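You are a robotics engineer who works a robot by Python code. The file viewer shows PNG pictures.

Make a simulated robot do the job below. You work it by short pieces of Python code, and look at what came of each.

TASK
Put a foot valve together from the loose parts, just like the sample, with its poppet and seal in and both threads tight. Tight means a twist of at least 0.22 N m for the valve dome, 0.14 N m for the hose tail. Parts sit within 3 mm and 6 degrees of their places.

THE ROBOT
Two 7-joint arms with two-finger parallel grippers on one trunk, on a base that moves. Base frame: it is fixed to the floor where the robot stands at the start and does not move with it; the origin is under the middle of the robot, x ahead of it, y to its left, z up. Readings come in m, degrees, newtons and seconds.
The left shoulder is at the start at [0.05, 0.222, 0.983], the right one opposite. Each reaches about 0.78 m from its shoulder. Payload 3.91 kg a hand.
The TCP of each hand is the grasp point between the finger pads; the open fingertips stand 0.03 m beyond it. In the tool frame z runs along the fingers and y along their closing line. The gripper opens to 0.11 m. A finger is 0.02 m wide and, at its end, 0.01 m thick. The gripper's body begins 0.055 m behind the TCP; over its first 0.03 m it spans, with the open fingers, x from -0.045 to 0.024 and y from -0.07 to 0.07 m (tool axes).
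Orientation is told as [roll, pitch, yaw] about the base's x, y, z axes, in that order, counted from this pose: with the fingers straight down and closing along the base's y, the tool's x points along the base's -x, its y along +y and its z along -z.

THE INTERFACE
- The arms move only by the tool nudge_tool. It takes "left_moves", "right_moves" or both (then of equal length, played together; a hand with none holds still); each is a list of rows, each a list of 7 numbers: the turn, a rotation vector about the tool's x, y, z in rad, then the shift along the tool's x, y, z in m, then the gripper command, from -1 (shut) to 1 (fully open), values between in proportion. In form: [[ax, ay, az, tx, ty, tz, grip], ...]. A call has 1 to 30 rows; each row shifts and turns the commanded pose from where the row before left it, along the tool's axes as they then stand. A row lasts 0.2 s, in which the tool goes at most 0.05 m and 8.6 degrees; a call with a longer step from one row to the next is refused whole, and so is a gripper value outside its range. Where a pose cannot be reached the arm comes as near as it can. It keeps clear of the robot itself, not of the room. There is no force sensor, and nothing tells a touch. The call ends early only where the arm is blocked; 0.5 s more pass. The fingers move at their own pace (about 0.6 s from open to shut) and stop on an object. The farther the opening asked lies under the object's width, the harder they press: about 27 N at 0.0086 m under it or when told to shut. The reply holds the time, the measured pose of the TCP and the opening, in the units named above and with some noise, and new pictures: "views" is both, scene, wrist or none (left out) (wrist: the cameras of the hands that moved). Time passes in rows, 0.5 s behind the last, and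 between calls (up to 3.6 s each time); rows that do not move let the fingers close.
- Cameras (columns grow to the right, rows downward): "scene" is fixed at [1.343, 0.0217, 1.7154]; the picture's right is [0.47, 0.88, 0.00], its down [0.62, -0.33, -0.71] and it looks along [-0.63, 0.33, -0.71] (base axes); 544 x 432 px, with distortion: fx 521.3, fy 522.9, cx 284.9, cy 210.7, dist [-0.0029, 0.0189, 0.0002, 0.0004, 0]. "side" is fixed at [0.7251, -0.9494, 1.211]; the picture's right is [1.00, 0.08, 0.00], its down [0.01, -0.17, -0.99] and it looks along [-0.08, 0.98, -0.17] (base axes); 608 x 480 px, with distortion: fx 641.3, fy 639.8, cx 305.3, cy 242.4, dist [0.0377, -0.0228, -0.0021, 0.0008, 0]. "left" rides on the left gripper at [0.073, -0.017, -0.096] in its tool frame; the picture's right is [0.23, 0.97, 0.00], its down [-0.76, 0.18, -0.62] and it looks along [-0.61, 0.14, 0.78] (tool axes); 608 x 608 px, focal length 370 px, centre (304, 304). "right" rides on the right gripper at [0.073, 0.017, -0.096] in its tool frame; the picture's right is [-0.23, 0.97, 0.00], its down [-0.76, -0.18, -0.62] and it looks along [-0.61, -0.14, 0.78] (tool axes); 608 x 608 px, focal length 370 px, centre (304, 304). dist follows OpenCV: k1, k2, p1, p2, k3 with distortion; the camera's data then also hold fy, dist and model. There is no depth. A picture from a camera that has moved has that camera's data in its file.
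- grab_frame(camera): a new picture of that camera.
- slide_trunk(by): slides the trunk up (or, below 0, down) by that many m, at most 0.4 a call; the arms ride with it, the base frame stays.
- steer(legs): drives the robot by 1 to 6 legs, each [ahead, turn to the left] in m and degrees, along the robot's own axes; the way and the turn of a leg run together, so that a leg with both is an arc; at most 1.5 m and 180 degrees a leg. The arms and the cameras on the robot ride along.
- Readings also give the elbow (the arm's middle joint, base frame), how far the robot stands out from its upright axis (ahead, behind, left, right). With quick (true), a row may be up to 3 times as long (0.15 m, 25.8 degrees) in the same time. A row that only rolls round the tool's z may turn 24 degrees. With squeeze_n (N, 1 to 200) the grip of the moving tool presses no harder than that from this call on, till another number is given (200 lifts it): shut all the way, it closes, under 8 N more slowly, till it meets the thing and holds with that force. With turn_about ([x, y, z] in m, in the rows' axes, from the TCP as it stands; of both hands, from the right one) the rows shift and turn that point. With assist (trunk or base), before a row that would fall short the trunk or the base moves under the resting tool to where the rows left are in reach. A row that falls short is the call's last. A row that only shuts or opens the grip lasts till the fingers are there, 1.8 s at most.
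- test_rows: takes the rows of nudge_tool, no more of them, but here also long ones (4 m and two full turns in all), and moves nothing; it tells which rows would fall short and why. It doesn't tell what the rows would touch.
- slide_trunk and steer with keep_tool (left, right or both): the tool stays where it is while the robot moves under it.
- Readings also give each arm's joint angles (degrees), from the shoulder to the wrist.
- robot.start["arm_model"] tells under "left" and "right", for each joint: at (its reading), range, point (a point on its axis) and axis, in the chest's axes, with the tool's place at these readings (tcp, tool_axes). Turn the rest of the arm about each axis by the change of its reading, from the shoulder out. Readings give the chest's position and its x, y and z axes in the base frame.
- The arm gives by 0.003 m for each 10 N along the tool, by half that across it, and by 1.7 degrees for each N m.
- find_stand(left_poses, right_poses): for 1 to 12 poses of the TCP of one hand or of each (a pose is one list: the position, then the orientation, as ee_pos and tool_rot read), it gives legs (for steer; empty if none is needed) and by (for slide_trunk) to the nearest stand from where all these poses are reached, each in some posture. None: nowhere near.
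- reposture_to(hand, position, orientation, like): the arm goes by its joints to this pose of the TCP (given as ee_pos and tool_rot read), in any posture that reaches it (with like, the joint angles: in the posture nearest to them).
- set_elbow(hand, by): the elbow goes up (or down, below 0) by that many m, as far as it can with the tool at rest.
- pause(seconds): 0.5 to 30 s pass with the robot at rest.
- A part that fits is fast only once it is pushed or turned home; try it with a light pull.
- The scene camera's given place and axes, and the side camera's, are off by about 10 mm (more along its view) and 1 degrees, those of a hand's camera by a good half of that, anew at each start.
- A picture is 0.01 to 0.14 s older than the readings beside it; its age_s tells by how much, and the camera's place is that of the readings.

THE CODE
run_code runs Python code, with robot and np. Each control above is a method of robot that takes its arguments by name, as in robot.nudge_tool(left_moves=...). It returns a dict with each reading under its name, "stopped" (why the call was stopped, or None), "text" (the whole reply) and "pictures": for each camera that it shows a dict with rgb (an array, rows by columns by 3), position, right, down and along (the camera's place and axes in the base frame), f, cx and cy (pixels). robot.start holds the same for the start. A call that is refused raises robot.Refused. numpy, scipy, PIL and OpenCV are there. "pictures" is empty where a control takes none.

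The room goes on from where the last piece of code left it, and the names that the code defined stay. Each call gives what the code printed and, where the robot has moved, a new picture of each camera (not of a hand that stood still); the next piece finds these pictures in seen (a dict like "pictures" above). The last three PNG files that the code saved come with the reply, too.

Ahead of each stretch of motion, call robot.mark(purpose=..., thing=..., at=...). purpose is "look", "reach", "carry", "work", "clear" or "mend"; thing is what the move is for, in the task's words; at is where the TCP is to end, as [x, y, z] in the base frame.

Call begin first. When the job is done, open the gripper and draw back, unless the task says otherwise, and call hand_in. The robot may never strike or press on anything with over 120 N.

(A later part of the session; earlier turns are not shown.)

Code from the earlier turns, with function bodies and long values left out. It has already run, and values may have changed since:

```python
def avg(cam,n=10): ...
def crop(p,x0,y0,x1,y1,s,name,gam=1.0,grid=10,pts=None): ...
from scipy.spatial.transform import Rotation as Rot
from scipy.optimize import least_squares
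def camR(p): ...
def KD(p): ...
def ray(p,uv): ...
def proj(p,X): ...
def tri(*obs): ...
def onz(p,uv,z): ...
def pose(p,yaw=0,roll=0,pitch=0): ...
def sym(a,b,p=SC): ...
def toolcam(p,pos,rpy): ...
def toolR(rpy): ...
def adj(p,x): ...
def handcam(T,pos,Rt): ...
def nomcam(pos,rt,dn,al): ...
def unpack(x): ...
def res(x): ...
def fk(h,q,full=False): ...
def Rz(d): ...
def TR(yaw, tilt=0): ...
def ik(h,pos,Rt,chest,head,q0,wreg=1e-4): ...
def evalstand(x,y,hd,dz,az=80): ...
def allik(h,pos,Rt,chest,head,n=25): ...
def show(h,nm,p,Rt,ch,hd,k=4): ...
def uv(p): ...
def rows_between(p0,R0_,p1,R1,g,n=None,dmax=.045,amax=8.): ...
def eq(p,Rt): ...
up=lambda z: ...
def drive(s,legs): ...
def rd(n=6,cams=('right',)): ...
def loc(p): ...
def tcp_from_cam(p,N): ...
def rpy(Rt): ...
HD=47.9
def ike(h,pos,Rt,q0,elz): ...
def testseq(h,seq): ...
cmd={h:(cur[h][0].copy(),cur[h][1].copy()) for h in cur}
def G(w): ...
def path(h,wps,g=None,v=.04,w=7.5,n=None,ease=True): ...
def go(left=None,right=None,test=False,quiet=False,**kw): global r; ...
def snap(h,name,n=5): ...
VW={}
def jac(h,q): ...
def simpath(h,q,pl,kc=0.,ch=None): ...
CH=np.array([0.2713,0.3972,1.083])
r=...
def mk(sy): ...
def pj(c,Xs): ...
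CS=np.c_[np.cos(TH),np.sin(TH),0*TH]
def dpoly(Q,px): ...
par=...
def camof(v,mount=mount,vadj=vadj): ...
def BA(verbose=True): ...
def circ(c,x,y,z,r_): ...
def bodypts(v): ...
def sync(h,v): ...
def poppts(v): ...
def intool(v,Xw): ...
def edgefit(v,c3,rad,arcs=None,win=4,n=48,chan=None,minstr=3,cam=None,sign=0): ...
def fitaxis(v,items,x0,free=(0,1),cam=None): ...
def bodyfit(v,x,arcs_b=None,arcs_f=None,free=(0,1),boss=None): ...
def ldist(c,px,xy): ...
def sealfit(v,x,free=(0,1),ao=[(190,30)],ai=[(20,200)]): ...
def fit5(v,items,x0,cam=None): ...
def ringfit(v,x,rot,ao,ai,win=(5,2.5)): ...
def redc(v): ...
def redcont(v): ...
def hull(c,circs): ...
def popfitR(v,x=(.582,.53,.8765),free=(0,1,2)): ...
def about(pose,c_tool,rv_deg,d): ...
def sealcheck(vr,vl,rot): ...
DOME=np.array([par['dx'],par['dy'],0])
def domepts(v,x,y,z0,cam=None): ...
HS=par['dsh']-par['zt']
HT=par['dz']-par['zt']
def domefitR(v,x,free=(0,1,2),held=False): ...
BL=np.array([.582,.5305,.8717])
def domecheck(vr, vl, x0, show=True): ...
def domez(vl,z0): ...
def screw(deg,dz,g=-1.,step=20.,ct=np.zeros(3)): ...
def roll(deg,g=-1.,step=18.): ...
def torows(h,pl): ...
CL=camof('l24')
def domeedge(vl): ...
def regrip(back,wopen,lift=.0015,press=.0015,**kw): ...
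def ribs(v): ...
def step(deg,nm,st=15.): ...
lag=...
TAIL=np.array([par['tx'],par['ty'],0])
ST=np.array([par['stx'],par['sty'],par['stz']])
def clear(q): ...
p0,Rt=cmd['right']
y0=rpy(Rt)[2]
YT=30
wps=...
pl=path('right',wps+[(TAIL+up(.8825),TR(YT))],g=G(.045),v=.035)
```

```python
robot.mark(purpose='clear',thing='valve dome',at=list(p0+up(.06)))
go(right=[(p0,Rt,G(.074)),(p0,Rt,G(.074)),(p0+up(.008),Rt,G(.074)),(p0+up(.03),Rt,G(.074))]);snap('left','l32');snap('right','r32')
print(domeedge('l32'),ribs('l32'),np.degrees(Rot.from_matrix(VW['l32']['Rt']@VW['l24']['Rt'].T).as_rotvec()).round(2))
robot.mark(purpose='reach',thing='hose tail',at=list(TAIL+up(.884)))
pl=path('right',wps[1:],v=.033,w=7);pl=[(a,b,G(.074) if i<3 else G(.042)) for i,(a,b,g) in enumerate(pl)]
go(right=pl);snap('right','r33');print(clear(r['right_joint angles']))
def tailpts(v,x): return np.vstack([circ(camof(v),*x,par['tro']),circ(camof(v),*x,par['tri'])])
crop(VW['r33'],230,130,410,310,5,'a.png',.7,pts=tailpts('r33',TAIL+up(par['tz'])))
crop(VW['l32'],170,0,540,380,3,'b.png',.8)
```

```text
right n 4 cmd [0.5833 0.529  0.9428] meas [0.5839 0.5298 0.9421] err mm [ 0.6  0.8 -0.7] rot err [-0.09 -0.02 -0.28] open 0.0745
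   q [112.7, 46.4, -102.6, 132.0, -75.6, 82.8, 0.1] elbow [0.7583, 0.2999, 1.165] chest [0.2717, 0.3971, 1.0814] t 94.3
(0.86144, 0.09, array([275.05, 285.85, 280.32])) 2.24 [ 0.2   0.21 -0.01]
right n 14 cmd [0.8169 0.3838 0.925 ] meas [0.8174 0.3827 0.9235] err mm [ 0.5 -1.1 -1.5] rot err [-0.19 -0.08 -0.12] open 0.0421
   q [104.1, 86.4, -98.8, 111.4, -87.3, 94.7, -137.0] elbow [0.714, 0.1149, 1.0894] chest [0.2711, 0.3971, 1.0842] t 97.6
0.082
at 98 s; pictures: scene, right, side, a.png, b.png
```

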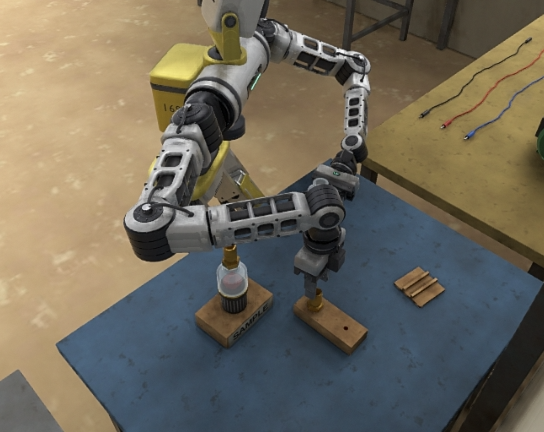

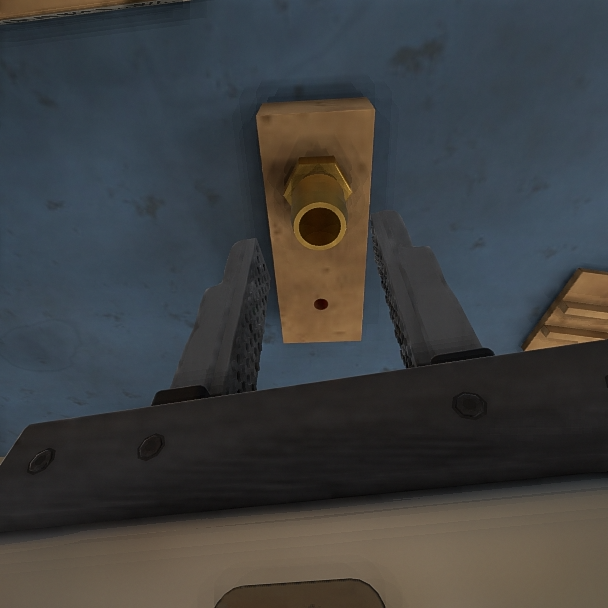

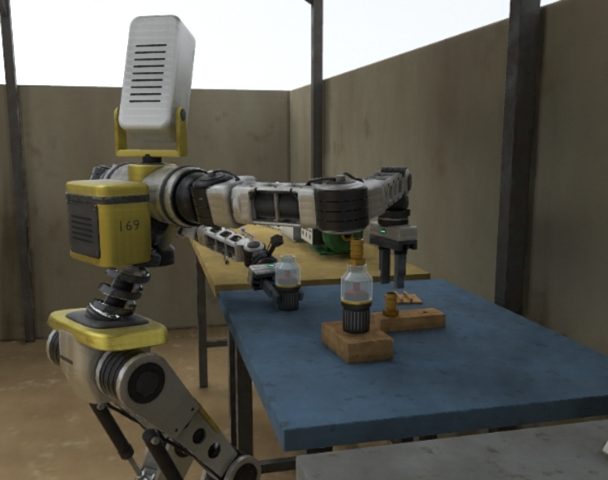

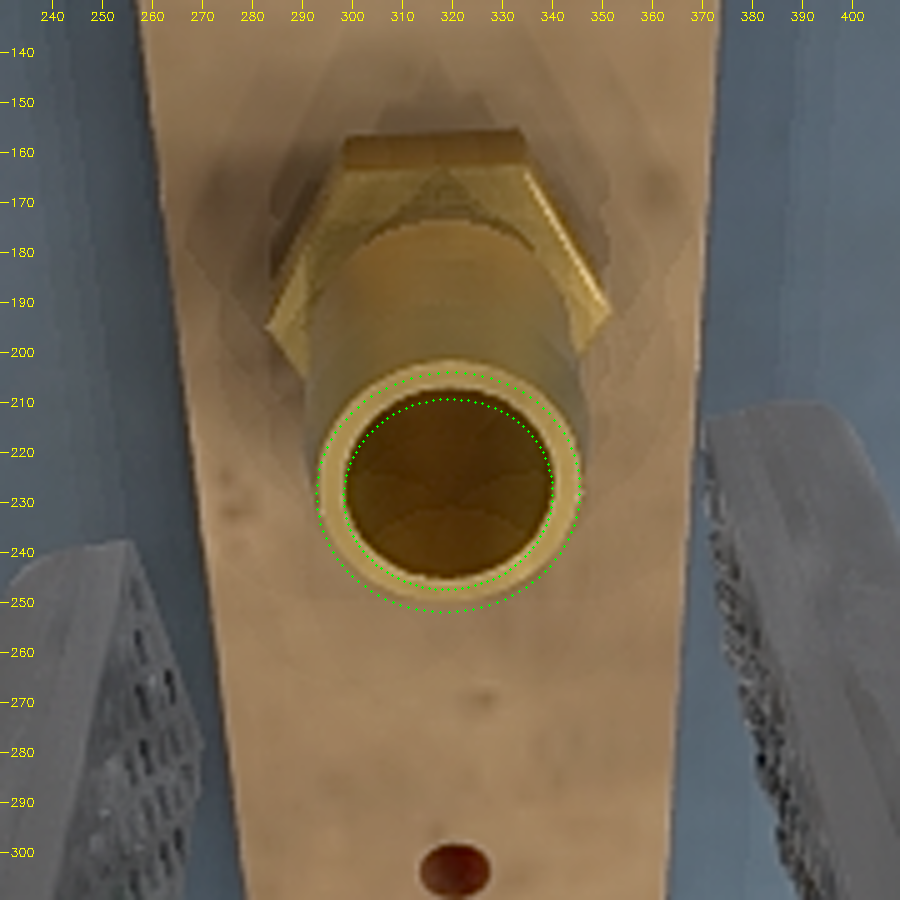

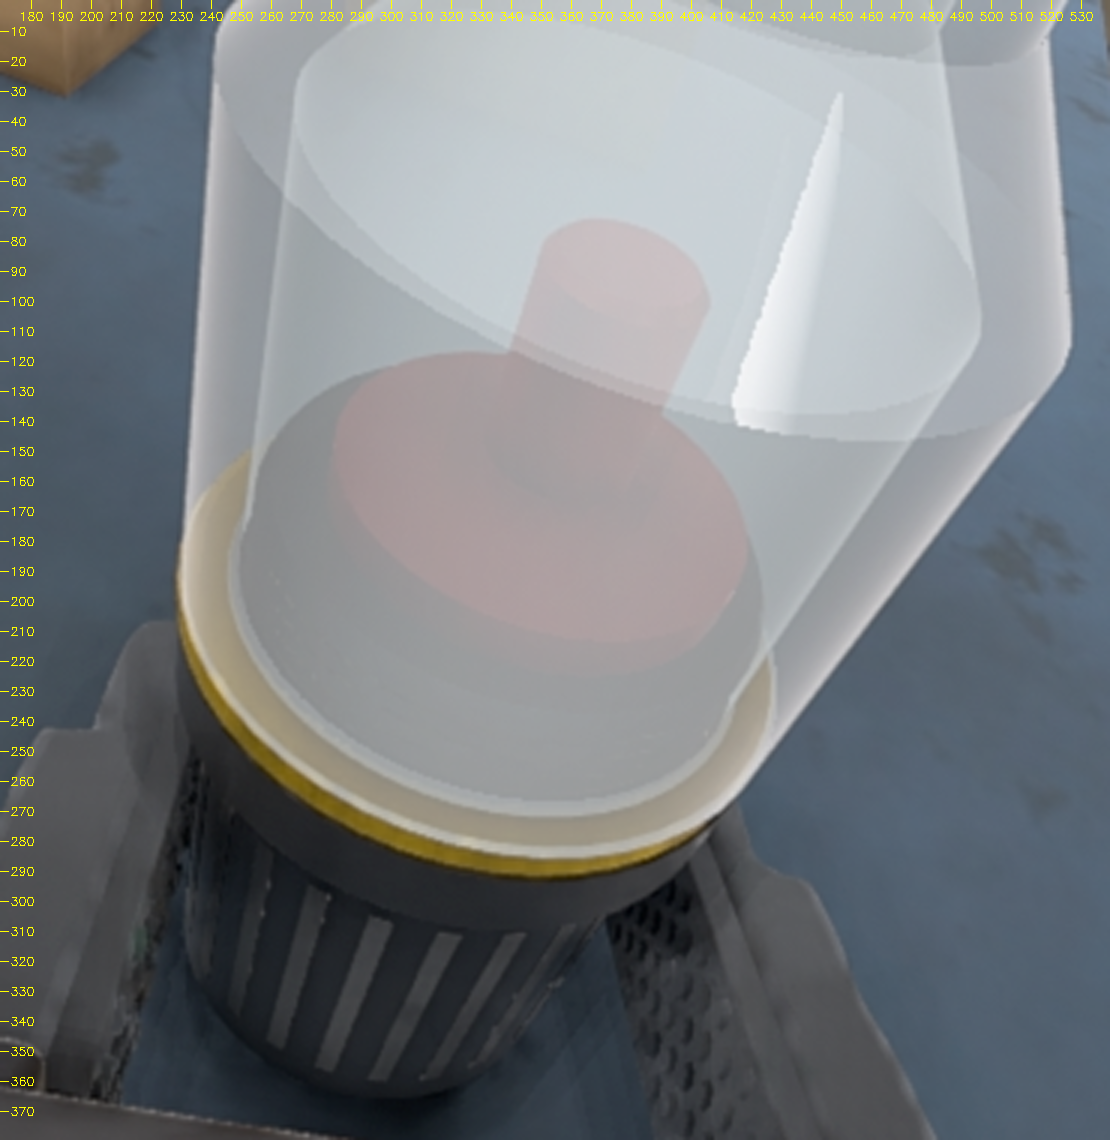

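```python
def tailfit(v,x,free=(0,1,2)):
    for win in(5,2.5):
        ei=edgefit(v,x,par['tri'],win=win,sign=1,minstr=6);x,m,n=fitaxis(v,[(0,par['tri'],ei)],x,free if win<3 else (0,1))
    return x,m,n,ei
tt=tailfit('r33',TAIL+up(par['tz']));print(tt[:3],intool('r33',tt[0]));t2=tailfit('r33',TAIL+up(par['tz']),(0,1));print(t2[:3])
tg=cmd['right'][0]+(np.r_[(tt[0][:2]+t2[0][:2])/2,.884]-VW['r33']['tcp']);print(tg)
pl=path('right',[(tg,TR(YT))],g=G(.037),v=.013);print(clear(simpath('right',r['right_joint angles'],pl)[-1][0]))
go(right=pl);snap('right','r34');print(clear(r['right_joint angles']))
tt=tailfit('r34',tt[0]);print(tt[:3],intool('r34',tt[0]))
crop(VW['r34'],230,170,410,350,5,'a.png',.7,pts=tt[3])
```

```text
(array([0.8162, 0.3836, 0.8778]), 0.06, 48) [0.0006 0.0016 0.0457]
(array([0.8159, 0.3835, 0.8783]), 0.08, 48)
[0.8156 0.3846 0.8855]
0.064
right n 5 cmd [0.8156 0.3846 0.8855] meas [0.8156 0.3838 0.8828] err mm [ 0.  -0.8 -2.6] rot err [-0.12 -0.14 -0.12] open 0.0372
   q [99.2, 86.5, -101.4, 112.1, -90.4, 87.8, -136.4] elbow [0.7141, 0.1143, 1.0857] chest [0.2712, 0.397, 1.0842] t 98.9
0.063
(array([0.8165, 0.3834, 0.8773]), 0.05, 48) [-0.0006 -0.0008  0.0055]
at 99 s; pictures: scene, right, side, a.png
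```

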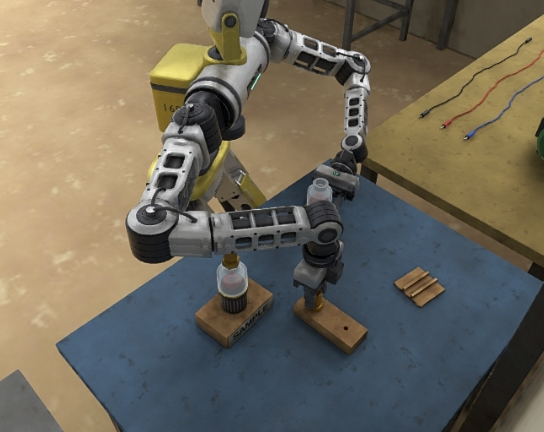

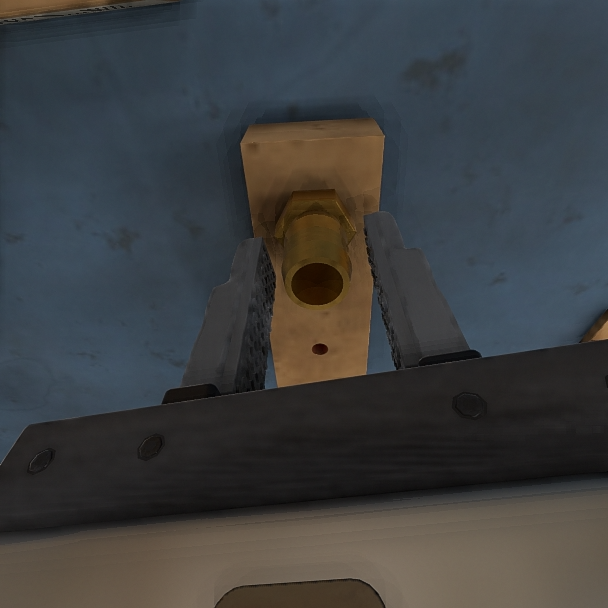

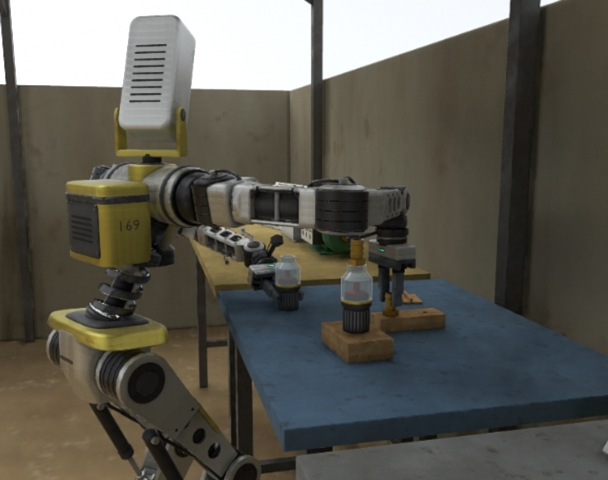

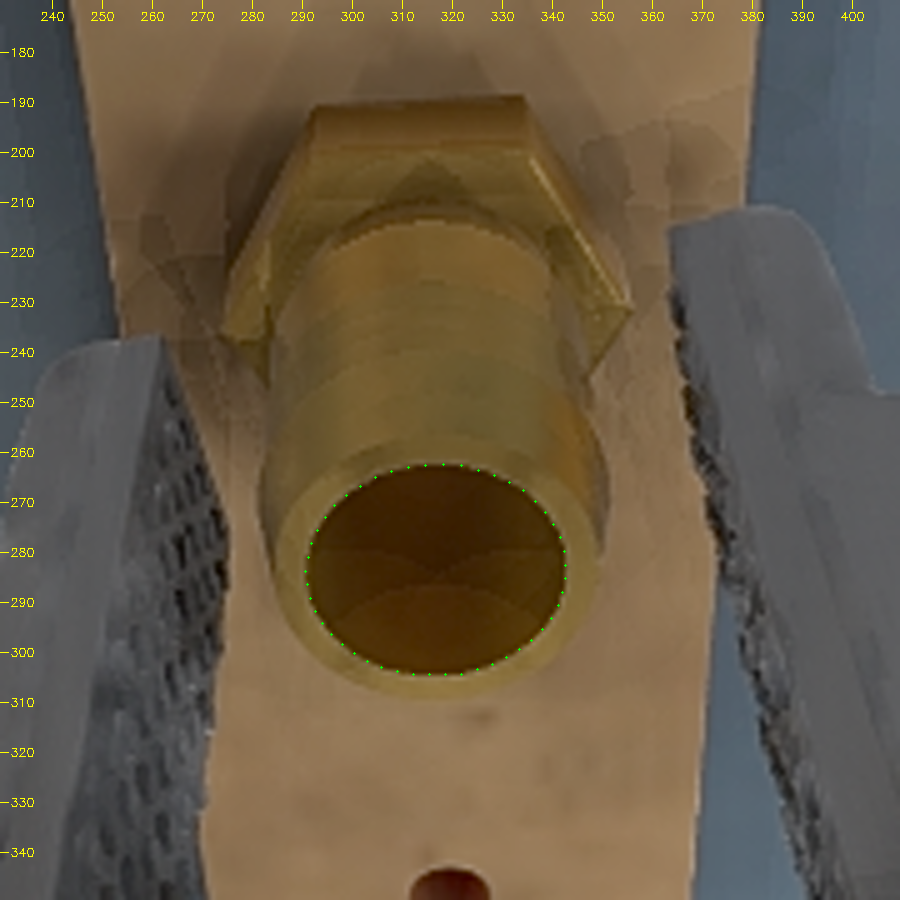

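```python
p0,Rt=cmd['right'];p1=p0+Rt@[-.0005,-.0007,0]
go(right=[(p1,Rt,G(.031)),(p1,Rt,-1.),(p1,Rt,-1.),(p1,Rt,-1.)],squeeze_n=18);snap('right','r35')
tt=tailfit('r35',tt[0]);ttool=intool('r35',tt[0]);print(tt[:3],ttool)
assert .018<r['right_opening']<.028
p0=cmd['right'][0];YE=106;BR2=np.array([.583,.5295,0])
wps=[(p0+up(.036),TR(YT)),(p0+[-.03,.02,.10],TR(YT+12)),(BR2+[.05,-.03,1.032],TR(YE-12)),(BR2+up(1.022),TR(YE))]
pl=path('right',wps,v=.03,w=7)+[(BR2+up(z),TR(YE),-1.) for z in(1.018,1.015)]
print(go(right=pl,test=True),simpath('right',r['right_joint angles'],pl)[-1])
robot.mark(purpose='carry',thing='hose tail',at=list(BR2+up(.99)))
go(right=pl);snap('right','r36');o,_=rd(8,('side','scene'));SD36=o['side']
crop(VW['r36'],210,110,430,350,4,'a.png',.7)
crop(SD36,260,205,320,315,9,'b.png',.8)
```

```text
right n 4 cmd [0.8164 0.3843 0.8855] meas [0.8157 0.3839 0.8829] err mm [-0.7 -0.4 -2.6] rot err [-0.08 -0.14 -0.12] open 0.0238
   q [99.2, 86.5, -101.4, 112.1, -90.4, 87.8, -136.4] elbow [0.7141, 0.1143, 1.0857] chest [0.2712, 0.397, 1.0842] t 100.5
(array([0.8161, 0.3841, 0.8774]), 0.1, 48) [-0.0004 -0.      0.0054]
every row is in reach (array([ 110.9434,   46.2419,  -85.1754,  127.3699,  -66.2193,   96.7088, -154.9373]), array([0.7565, 0.3026, 1.1633]))
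right n 17 cmd [0.583  0.5295 1.015 ] meas [0.5813 0.53   1.0149] err mm [-1.7  0.5 -0.1] rot err [ 0.22  0.21 -0.31] open 0.0238
   q [114.2, 46.3, -88.8, 127.4, -65.2, 94.4, -155.5] elbow [0.7518, 0.2977, 1.1771] chest [0.2712, 0.397, 1.084] t 104.4
at 104 s; pictures: scene, right, side, a.png, b.png
```

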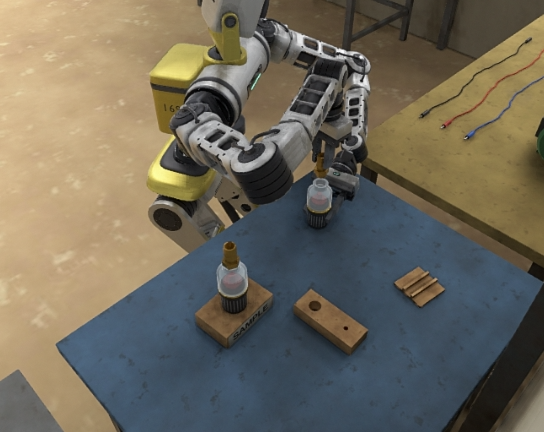

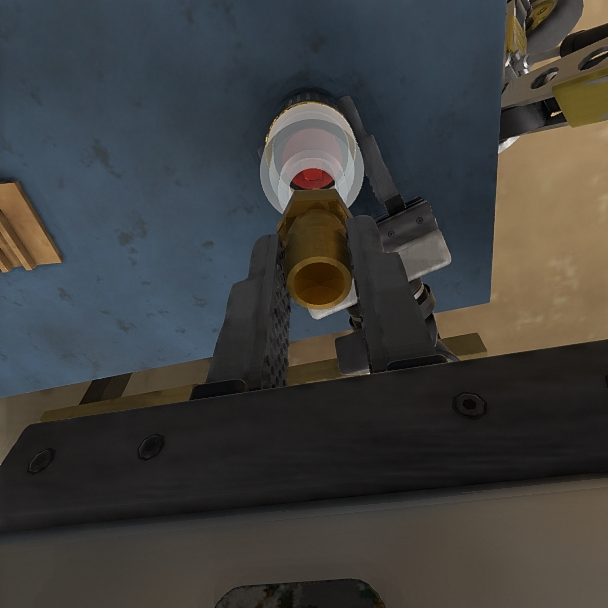

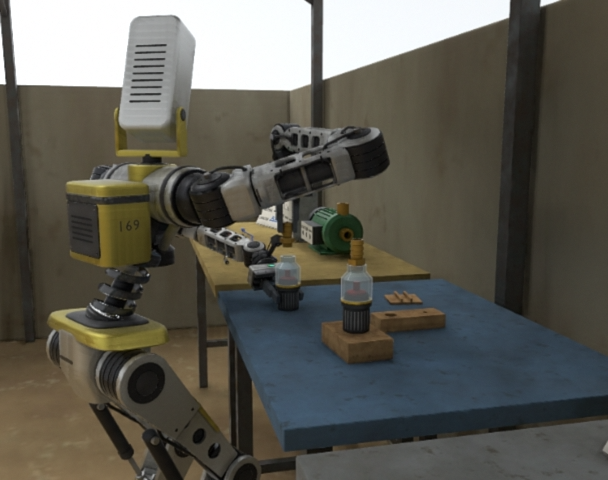

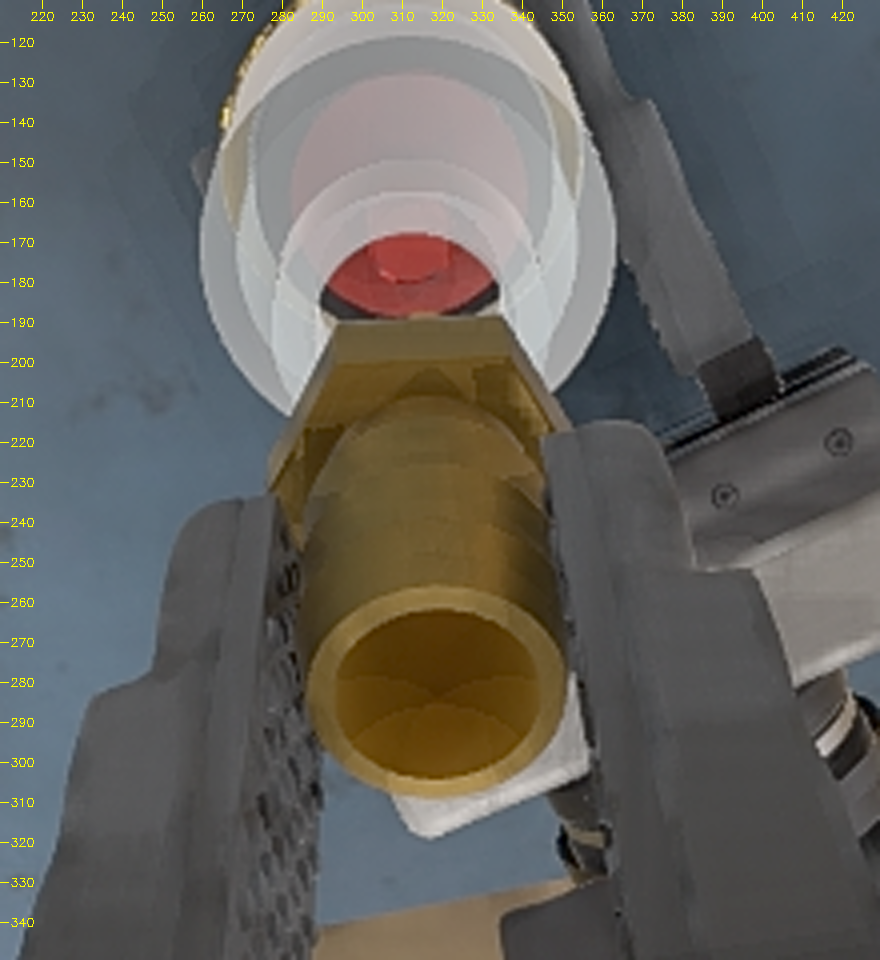

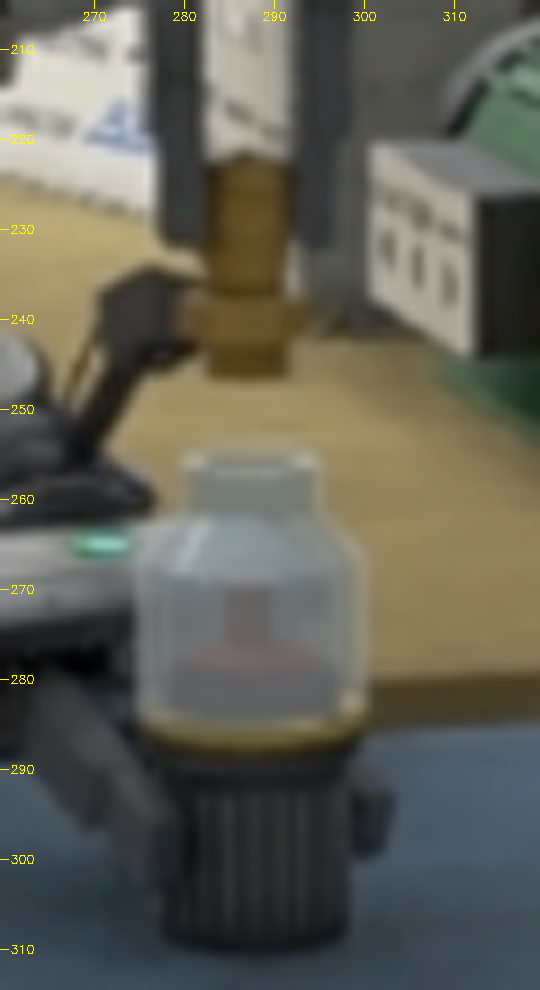

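```python
par['dR']=.0291
# dome's dimensions from the two near views on the table
def dome_edges(v,x,R=.0294,bottom=True,top=True):
    a0=np.degrees(np.arctan2(*(camof(v)['position']-x)[[1,0]]));A=lambda lo,hi:(a0+lo,a0+hi);E={}
    if bottom: E['b']=edgefit(v,x,R,arcs=[A(-55,55)],win=3,sign=-1,n=72)
    E['s']=edgefit(v,x+up(HS),R,arcs=[A(80,125),A(235,280)],win=3,sign=-1,n=72)
    if top: E['t']=edgefit(v,x+up(HT),par['dro'],arcs=[A(135,225)],win=3,sign=-1)
    E['i']=edgefit(v,x+up(HT),.0129,arcs=[A(-45,45)],win=3,sign=1,n=72)
    return E
xs={v:domefitR(v,DOME+up(.801),(0,1))[0] for v in('r19','r20')};Es={v:dome_edges(v,xs[v]) for v in xs}
def f(z):
    R,hs,ht,ro,ri=z[:5];out=[]
    for i,v in enumerate(xs):
        x=z[5+3*i:8+3*i];c=camof(v)
        for k,(dz,rr) in dict(b=(0,R),s=(hs,R),t=(ht,ro),i=(ht,ri)).items(): out.append(dpoly(pj(c,x+up(dz)+rr*CS),Es[v][k]))
        out.append([(x[2]-.801)/.0005])
    return np.concatenate(out+[[(ht-.0674)/.001]])
s=least_squares(f,np.r_[.0294,HS,HT,.018,.0129,xs['r19'],xs['r20']],loss='soft_l1',f_scale=.5,x_scale=.001);print(s.x,np.median(np.abs(s.fun)))
DR,HS,HT,par['dro'],DRI=s.x[:5];par['dR']=DR
def neckfit(v,x,free=(0,1,2)):
    for win in(6,3,2):
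        a0=np.degrees(np.arctan2(*(camof(v)['position']-x)[[1,0]]));A=lambda lo,hi:(a0+lo,a0+hi)
        it=[(HS-HT,DR,edgefit(v,x+up(HS-HT),DR,arcs=[A(70,125),A(235,290)],win=win,sign=-1,n=72)),(0,DRI,edgefit(v,x,DRI,arcs=[A(-45,45)],win=win,sign=1,n=72))]
        x,m,n=fitaxis(v,it,x,free if win<6 else (0,1))
    return x,m,n,np.vstack([i[2] for i in it])
v='r36';nf=neckfit(v,np.array([.5825,.5305,.9288]));n2=neckfit(v,np.array([.5825,.5305,.9288]),(0,1));tt=tailfit(v,VW[v]['tcp']+VW[v]['Rt']@ttool)
print(nf[:3],n2[:3],tt[:3],intool(v,tt[0]),'need',nf[0]-(VW[v]['tcp']+VW[v]['Rt']@(ttool+[0,0,.058])))
crop(VW['r36'],230,90,400,240,6,'a.png',.9,pts=nf[3])
```

```text
[0.0296 0.0403 0.0659 0.0184 0.0129 0.9884 0.5293 0.8009 0.9894 0.5291 0.801 ] 0.11791687134302312
(array([0.582 , 0.5308, 0.9282]), 0.11, 40) (array([0.582 , 0.5307, 0.9288]), 0.14, 40) (array([0.5812, 0.5307, 1.0093]), 0.12, 48) [-0.0006 -0.0001  0.0056] need [ 0.0011  0.0001 -0.0233]
at 104 s; pictures: a.png
```

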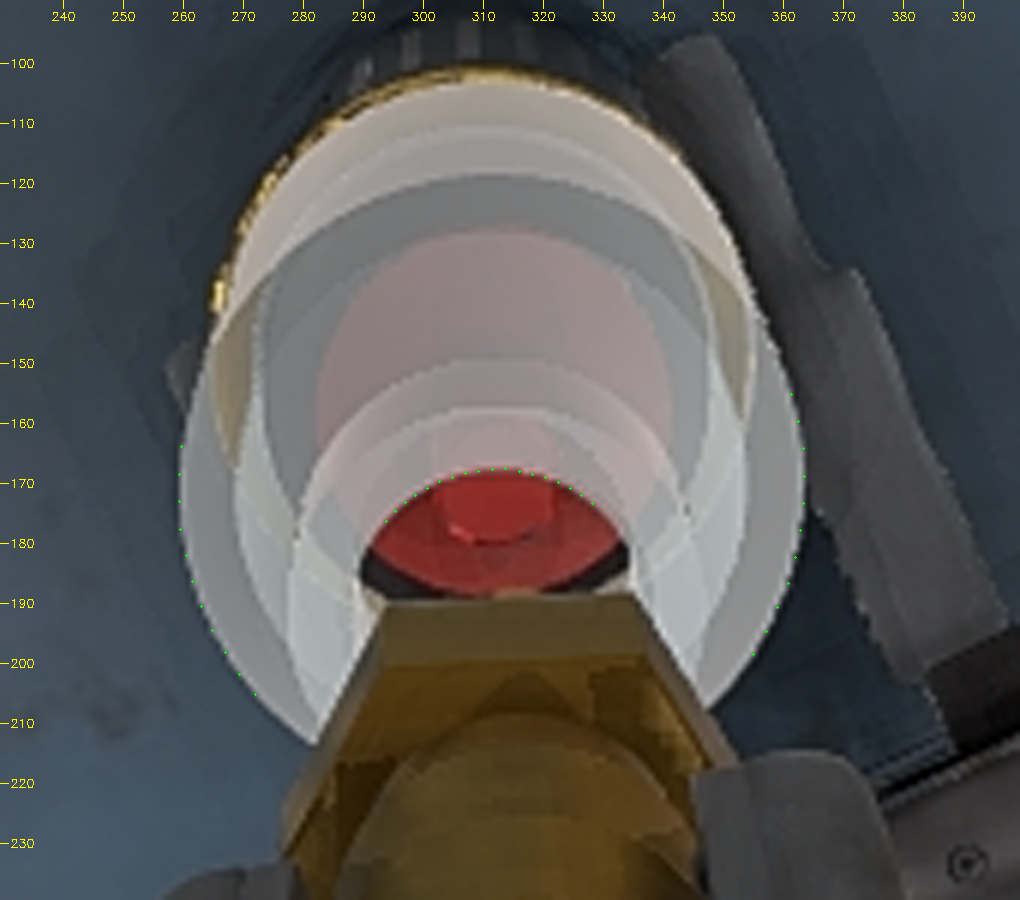

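```python
p0,Rt=cmd['right'];d=np.array([.0011,.0001,0])
go(right=[(p0+d+up(-z),Rt,-1.) for z in(.003,.009,.015,.019,.021)]);snap('right','r37')
def neckfit2(v,x):
    for win in(6,3,2):
        a0=np.degrees(np.arctan2(*(camof(v)['position']-x)[[1,0]]));A=lambda lo,hi:(a0+lo,a0+hi)
        it=[(HS-HT,DR,edgefit(v,x+up(HS-HT),DR,arcs=[A(70,120),A(240,290)],win=win,sign=-1,n=72)),(-HT,DR,edgefit(v,x-up(HT),DR,arcs=[A(-40,40)],win=min(win,2.5),sign=-1,n=72))]
        x,m,n=fitaxis(v,it,x,(0,1,2) if win<6 else (0,1))
    return x,m,n,np.vstack([i[2] for i in it])
def need(v,ref=None):
    a=neckfit2(v,np.array([.582,.5308,.928]));t=tailfit(v,VW[v]['tcp']+VW[v]['Rt']@ttool);tl=intool(v,t[0])
    print(v,a[:3],'tail in tool',tl,'need',a[0]-(VW[v]['tcp']+VW[v]['Rt']@(tl+[0,0,.058])));return a
need('r36');a=need('r37')
try: b=neckfit('r37',a[0]);print(b[:3])
except Exception as e: print(e)
crop(VW['r37'],230,90,400,240,6,'a.png',.9,pts=a[3])
```

```text
right n 5 cmd [0.5841 0.5296 0.994 ] meas [0.5837 0.5293 0.9933] err mm [-0.4 -0.3 -0.7] rot err [ 0.15  0.06 -0.35] open 0.0238
   q [111.5, 47.0, -90.3, 129.2, -68.8, 92.4, -155.1] elbow [0.7579, 0.297, 1.1604] chest [0.2712, 0.397, 1.084] t 105.6
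r36 (array([0.5821, 0.5301, 0.9287]), 0.15, 36) tail in tool [-0.0006 -0.0001  0.0056] need [ 0.0011 -0.0007 -0.0226]
r37 (array([0.5833, 0.5299, 0.929 ]), 0.13, 32) tail in tool [-0.0006 -0.0001  0.0056] need [-0.0002 -0.0002 -0.0006]
(array([0.5832, 0.5305, 0.9287]), 0.13, 36)
at 106 s; pictures: scene, right, side, a.png
```

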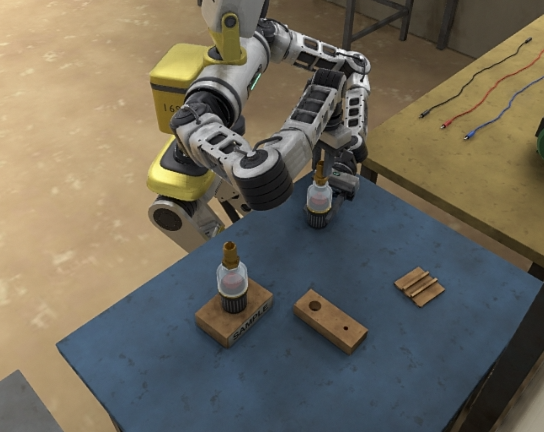

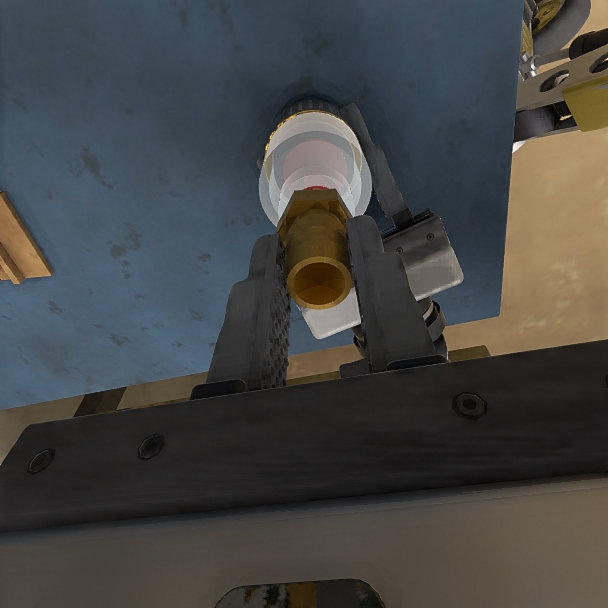

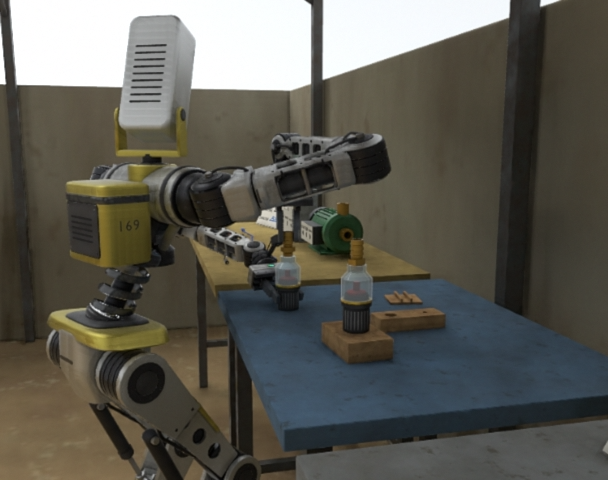

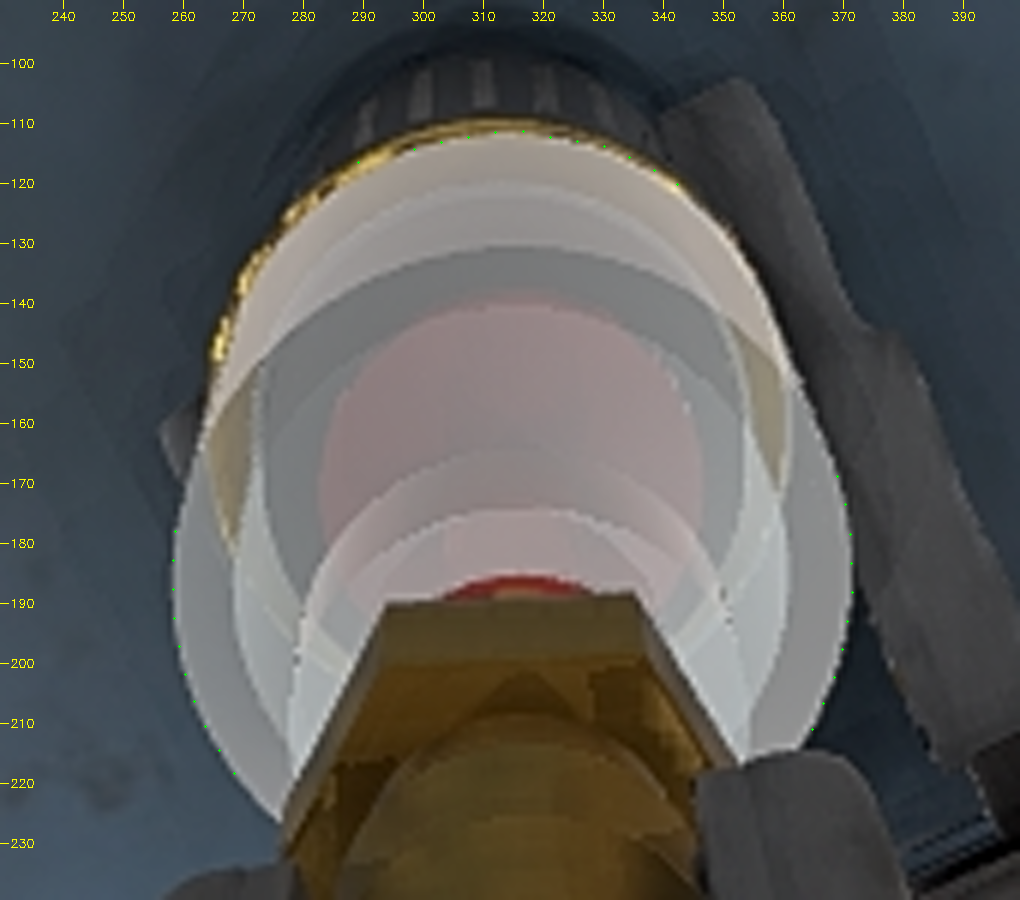

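```python
p0,Rt=cmd['right'];d=np.array([-.0002,.0001,0])
go(right=[(p0+d+up(-z),Rt,-1.) for z in(.002,.0045,.007,.0085)]);snap('right','r38')
a=need('r38');o,_=rd(8,('side',));crop(o['side'],260,215,320,315,9,'b.png',.8)
crop(VW['r38'],230,90,400,240,6,'a.png',.9,pts=a[3])
```

```text
right n 4 cmd [0.5839 0.5297 0.9855] meas [0.583  0.5308 0.9869] err mm [-0.9  1.1  1.4] rot err [ 0.16  0.2  -0.34] open 0.0238
   q [110.7, 47.0, -90.7, 129.4, -69.8, 92.0, -155.0] elbow [0.7591, 0.3013, 1.1594] chest [0.2709, 0.3969, 1.0842] t 106.6
r38 (array([0.5828, 0.5307, 0.9279]), 0.17, 36) tail in tool [-0.0006 -0.0001  0.0056] need [ 0.0001 -0.0009  0.0045]
at 107 s; pictures: scene, right, side, b.png, a.png
```

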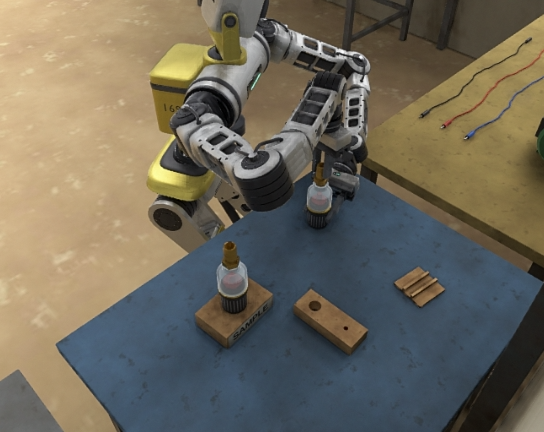

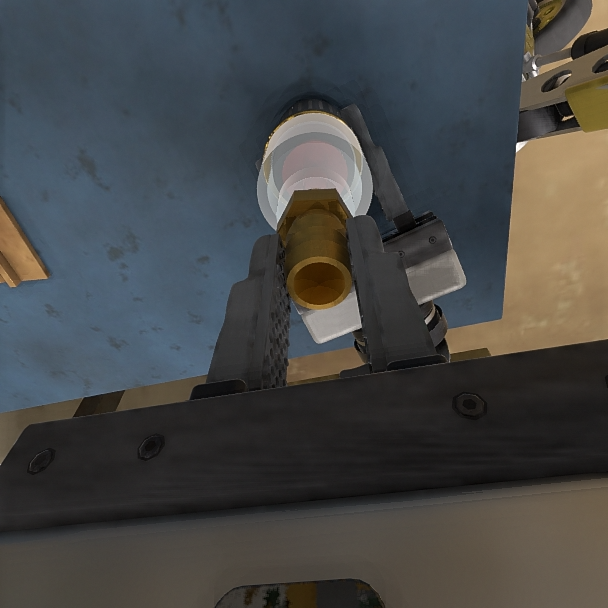

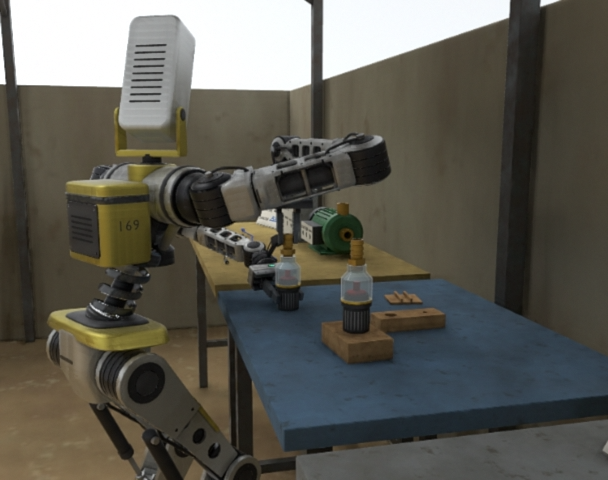

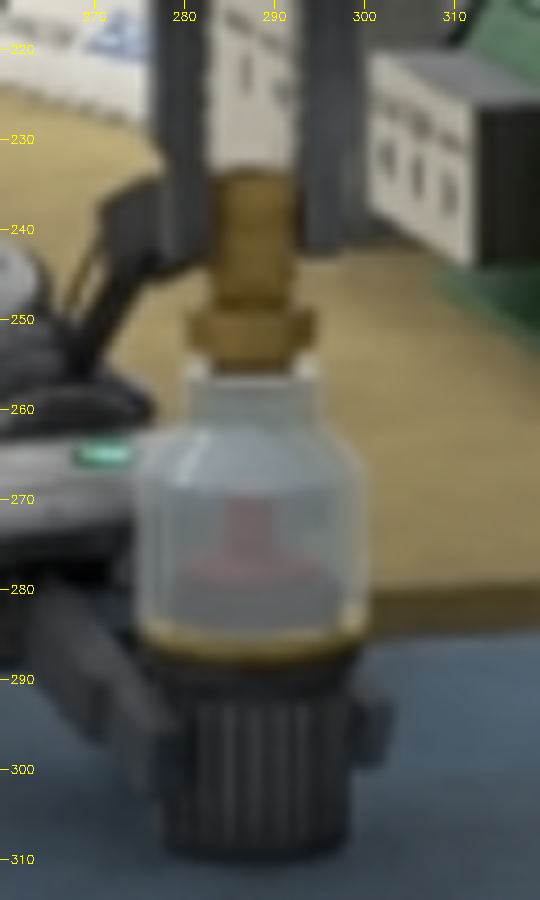

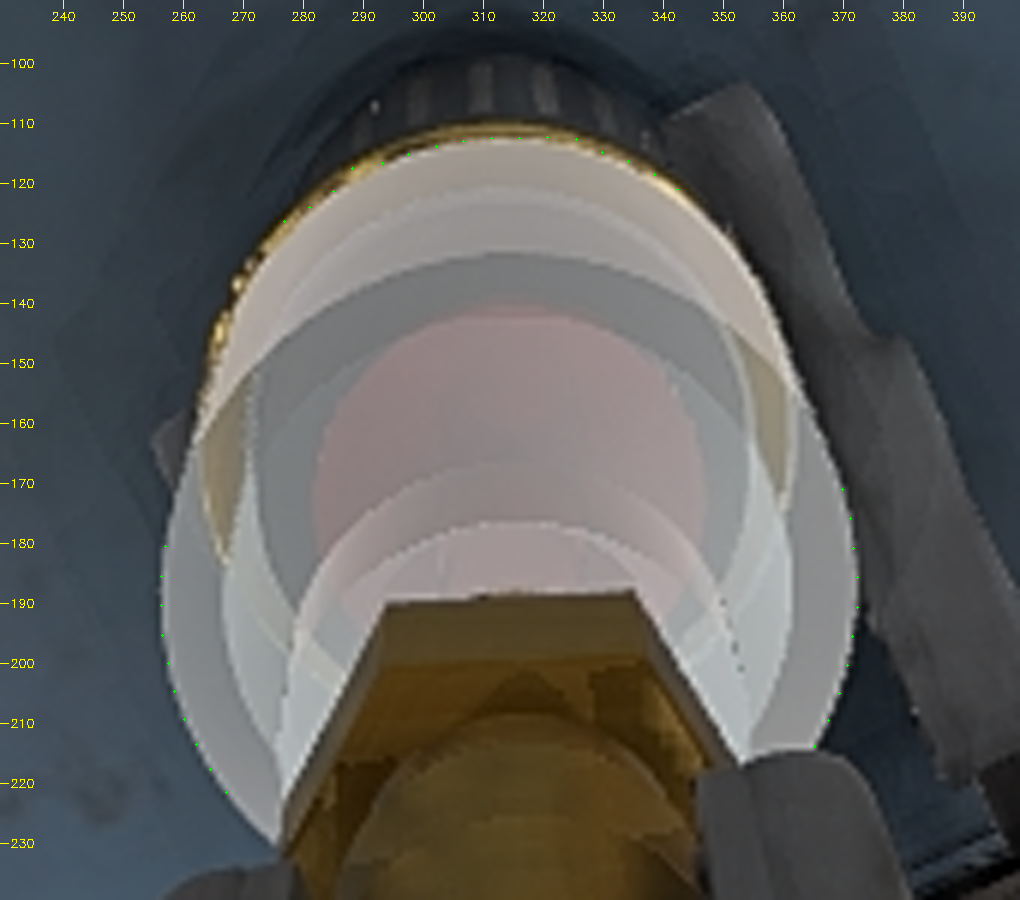

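```python
robot.mark(purpose='work',thing='hose tail',at=[.583,.5305,.981])
go(right=roll(318));snap('right','r39')
def gap(v):
    a=neckfit2(v,np.r_[VW[v]['tcp'][:2],.928]);t=tailfit(v,VW[v]['tcp']+VW[v]['Rt']@ttool);tl=intool(v,t[0]);dl=intool(v,a[0])
    print(v,'dome top in tool',dl,a[1],'tail top in tool',tl,'gap mm',round((dl[2]-tl[2]-.048)*1e3,2));return a
gap('r38');a=gap('r39');snap('left','l39');print(domeedge('l39'),ribs('l39'))
o,_=rd(8,('side',));crop(o['side'],260,215,320,315,9,'b.png',.8)
crop(VW['r39'],230,90,400,240,6,'a.png',.9,pts=a[3])
```

```text
right n 19 cmd [0.5839 0.5297 0.9855] meas [0.583  0.5302 0.9861] err mm [-0.9  0.5  0.6] rot err [ 0.09  0.08 -0.21] open 0.0238
   q [144.5, 37.7, -127.9, 129.6, -55.9, 67.4, 150.5] elbow [0.6934, 0.2849, 1.2737] chest [0.271, 0.397, 1.0842] t 110.8
r38 dome top in tool [0.0003 0.0001 0.0591] 0.17 tail top in tool [-0.0006 -0.0001  0.0056] gap mm 5.45
r39 dome top in tool [0.0004 0.0002 0.0572] 0.4 tail top in tool [-0.0005 -0.0001  0.0054] gap mm 3.82
(0.86167, 0.11, array([274.25, 285.09, 279.85])) 2.86
at 111 s; pictures: scene, right, side, b.png, a.png
```

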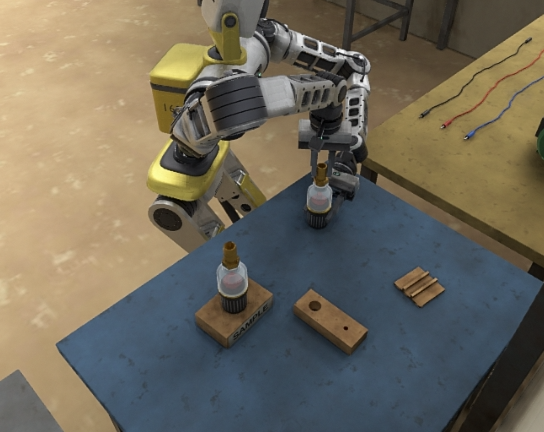

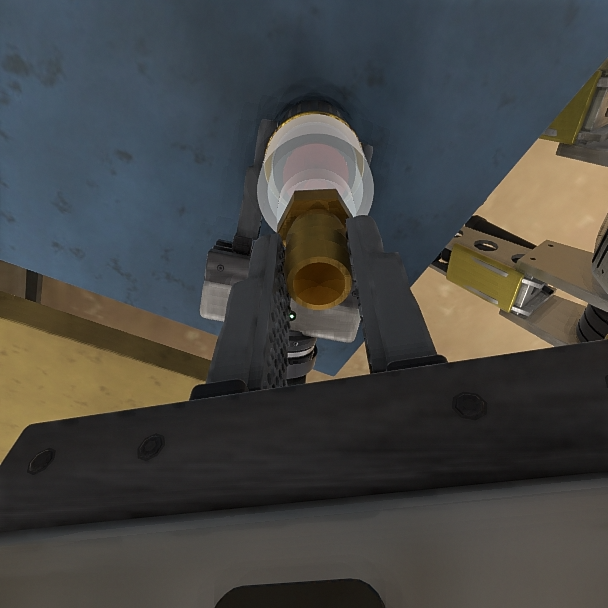

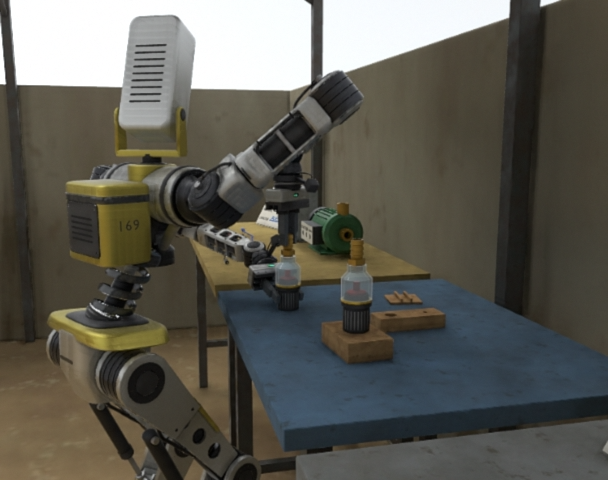

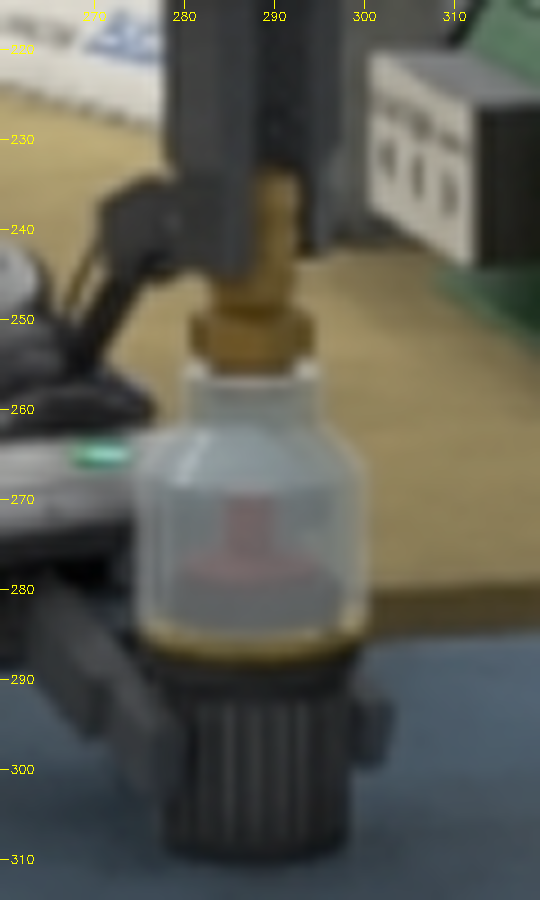

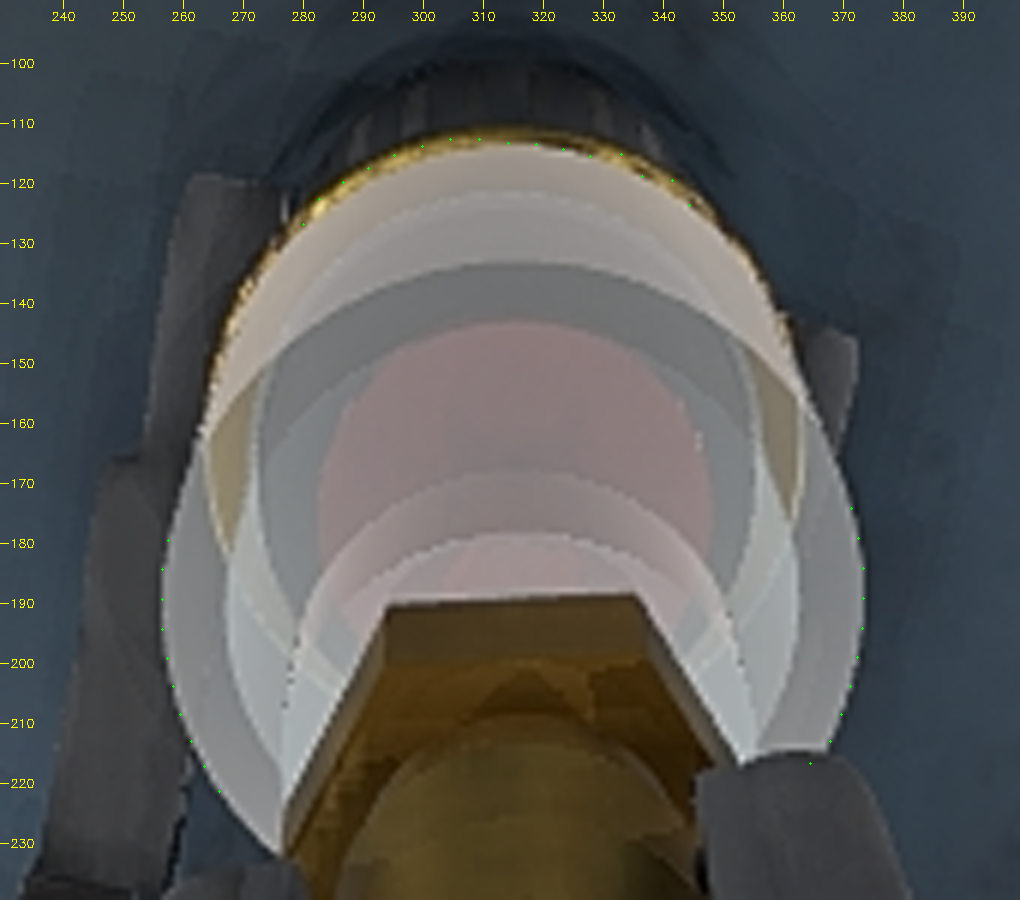

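```python
def sealband(vl):
    a=VW[vl]['rgb'].astype(float);y=(a[...,0]+a[...,1])/2-a[...,2];out=[]
    for u_ in(310,330,350,370):
        col=y[255:305,u_-2:u_+3].mean(1);g=np.gradient(col);i=g.argmin();w=np.clip(-g[i-2:i+3],0,None);lo=255+w@np.arange(i-2,i+3)/w.sum()
        col=a[255:305,u_-2:u_+3,2].mean(1);g=-np.gradient(col);i=g.argmax();w=np.clip(g[i-2:i+3],0,None);hi=255+w@np.arange(i-2,i+3)/w.sum();out.append(lo-hi)
    return np.round(out,2)
print([(v,sealband(v)) for v in('l30','l31','l32','l39')])
regrip(314,.036,lift=0.,press=.002);snap('right','r40');gap('r40')
go(right=roll(318));snap('right','r41');a=gap('r41');snap('left','l41');print(sealband('l41'),ribs('l41'),r['right_tool_rot'])
o,_=rd(8,('side',));crop(o['side'],260,215,320,315,9,'b.png',.8)
crop(VW['r41'],230,90,400,240,6,'a.png',.9,pts=a[3])
```

```text
[('l30', array([7.66, 7.01, 6.69, 5.31])), ('l31', array([7.16, 6.7 , 6.03, 5.17])), ('l32', array([7.14, 6.66, 6.04, 5.14])), ('l39', array([7.49, 6.64, 5.95, 5.12]))]
right n 21 cmd [0.5839 0.5297 0.9835] meas [0.5826 0.5298 0.9834] err mm [-1.3  0.1 -0.1] rot err [ 0.06 -0.02 -0.4 ] open 0.0237
   q [109.5, 46.9, -90.1, 129.6, -70.6, 92.3, -150.6] elbow [0.7573, 0.3013, 1.159] chest [0.2704, 0.3957, 1.0819] t 116.3
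r40 dome top in tool [-0.      0.0002  0.0552] 0.18 tail top in tool [-0.0012 -0.0001  0.0035] gap mm 3.72
right n 19 cmd [0.5839 0.5297 0.9835] meas [0.5832 0.5287 0.9824] err mm [-0.7 -1.  -1.1] rot err [ 0.15 -0.06 -0.21] open 0.0237
   q [143.3, 38.2, -127.0, 130.0, -57.1, 67.8, 155.7] elbow [0.7017, 0.2859, 1.2701] chest [0.2706, 0.3959, 1.0821] t 120.4
r41 dome top in tool [-0.0002  0.      0.0535] 0.13 tail top in tool [-0.0012 -0.0001  0.0035] gap mm 2.04
[7.17 6.73 6.06 5.18] 2.14 [-0.2, -0.1, 143.8]
at 120 s; pictures: scene, right, side, b.png, a.png
```

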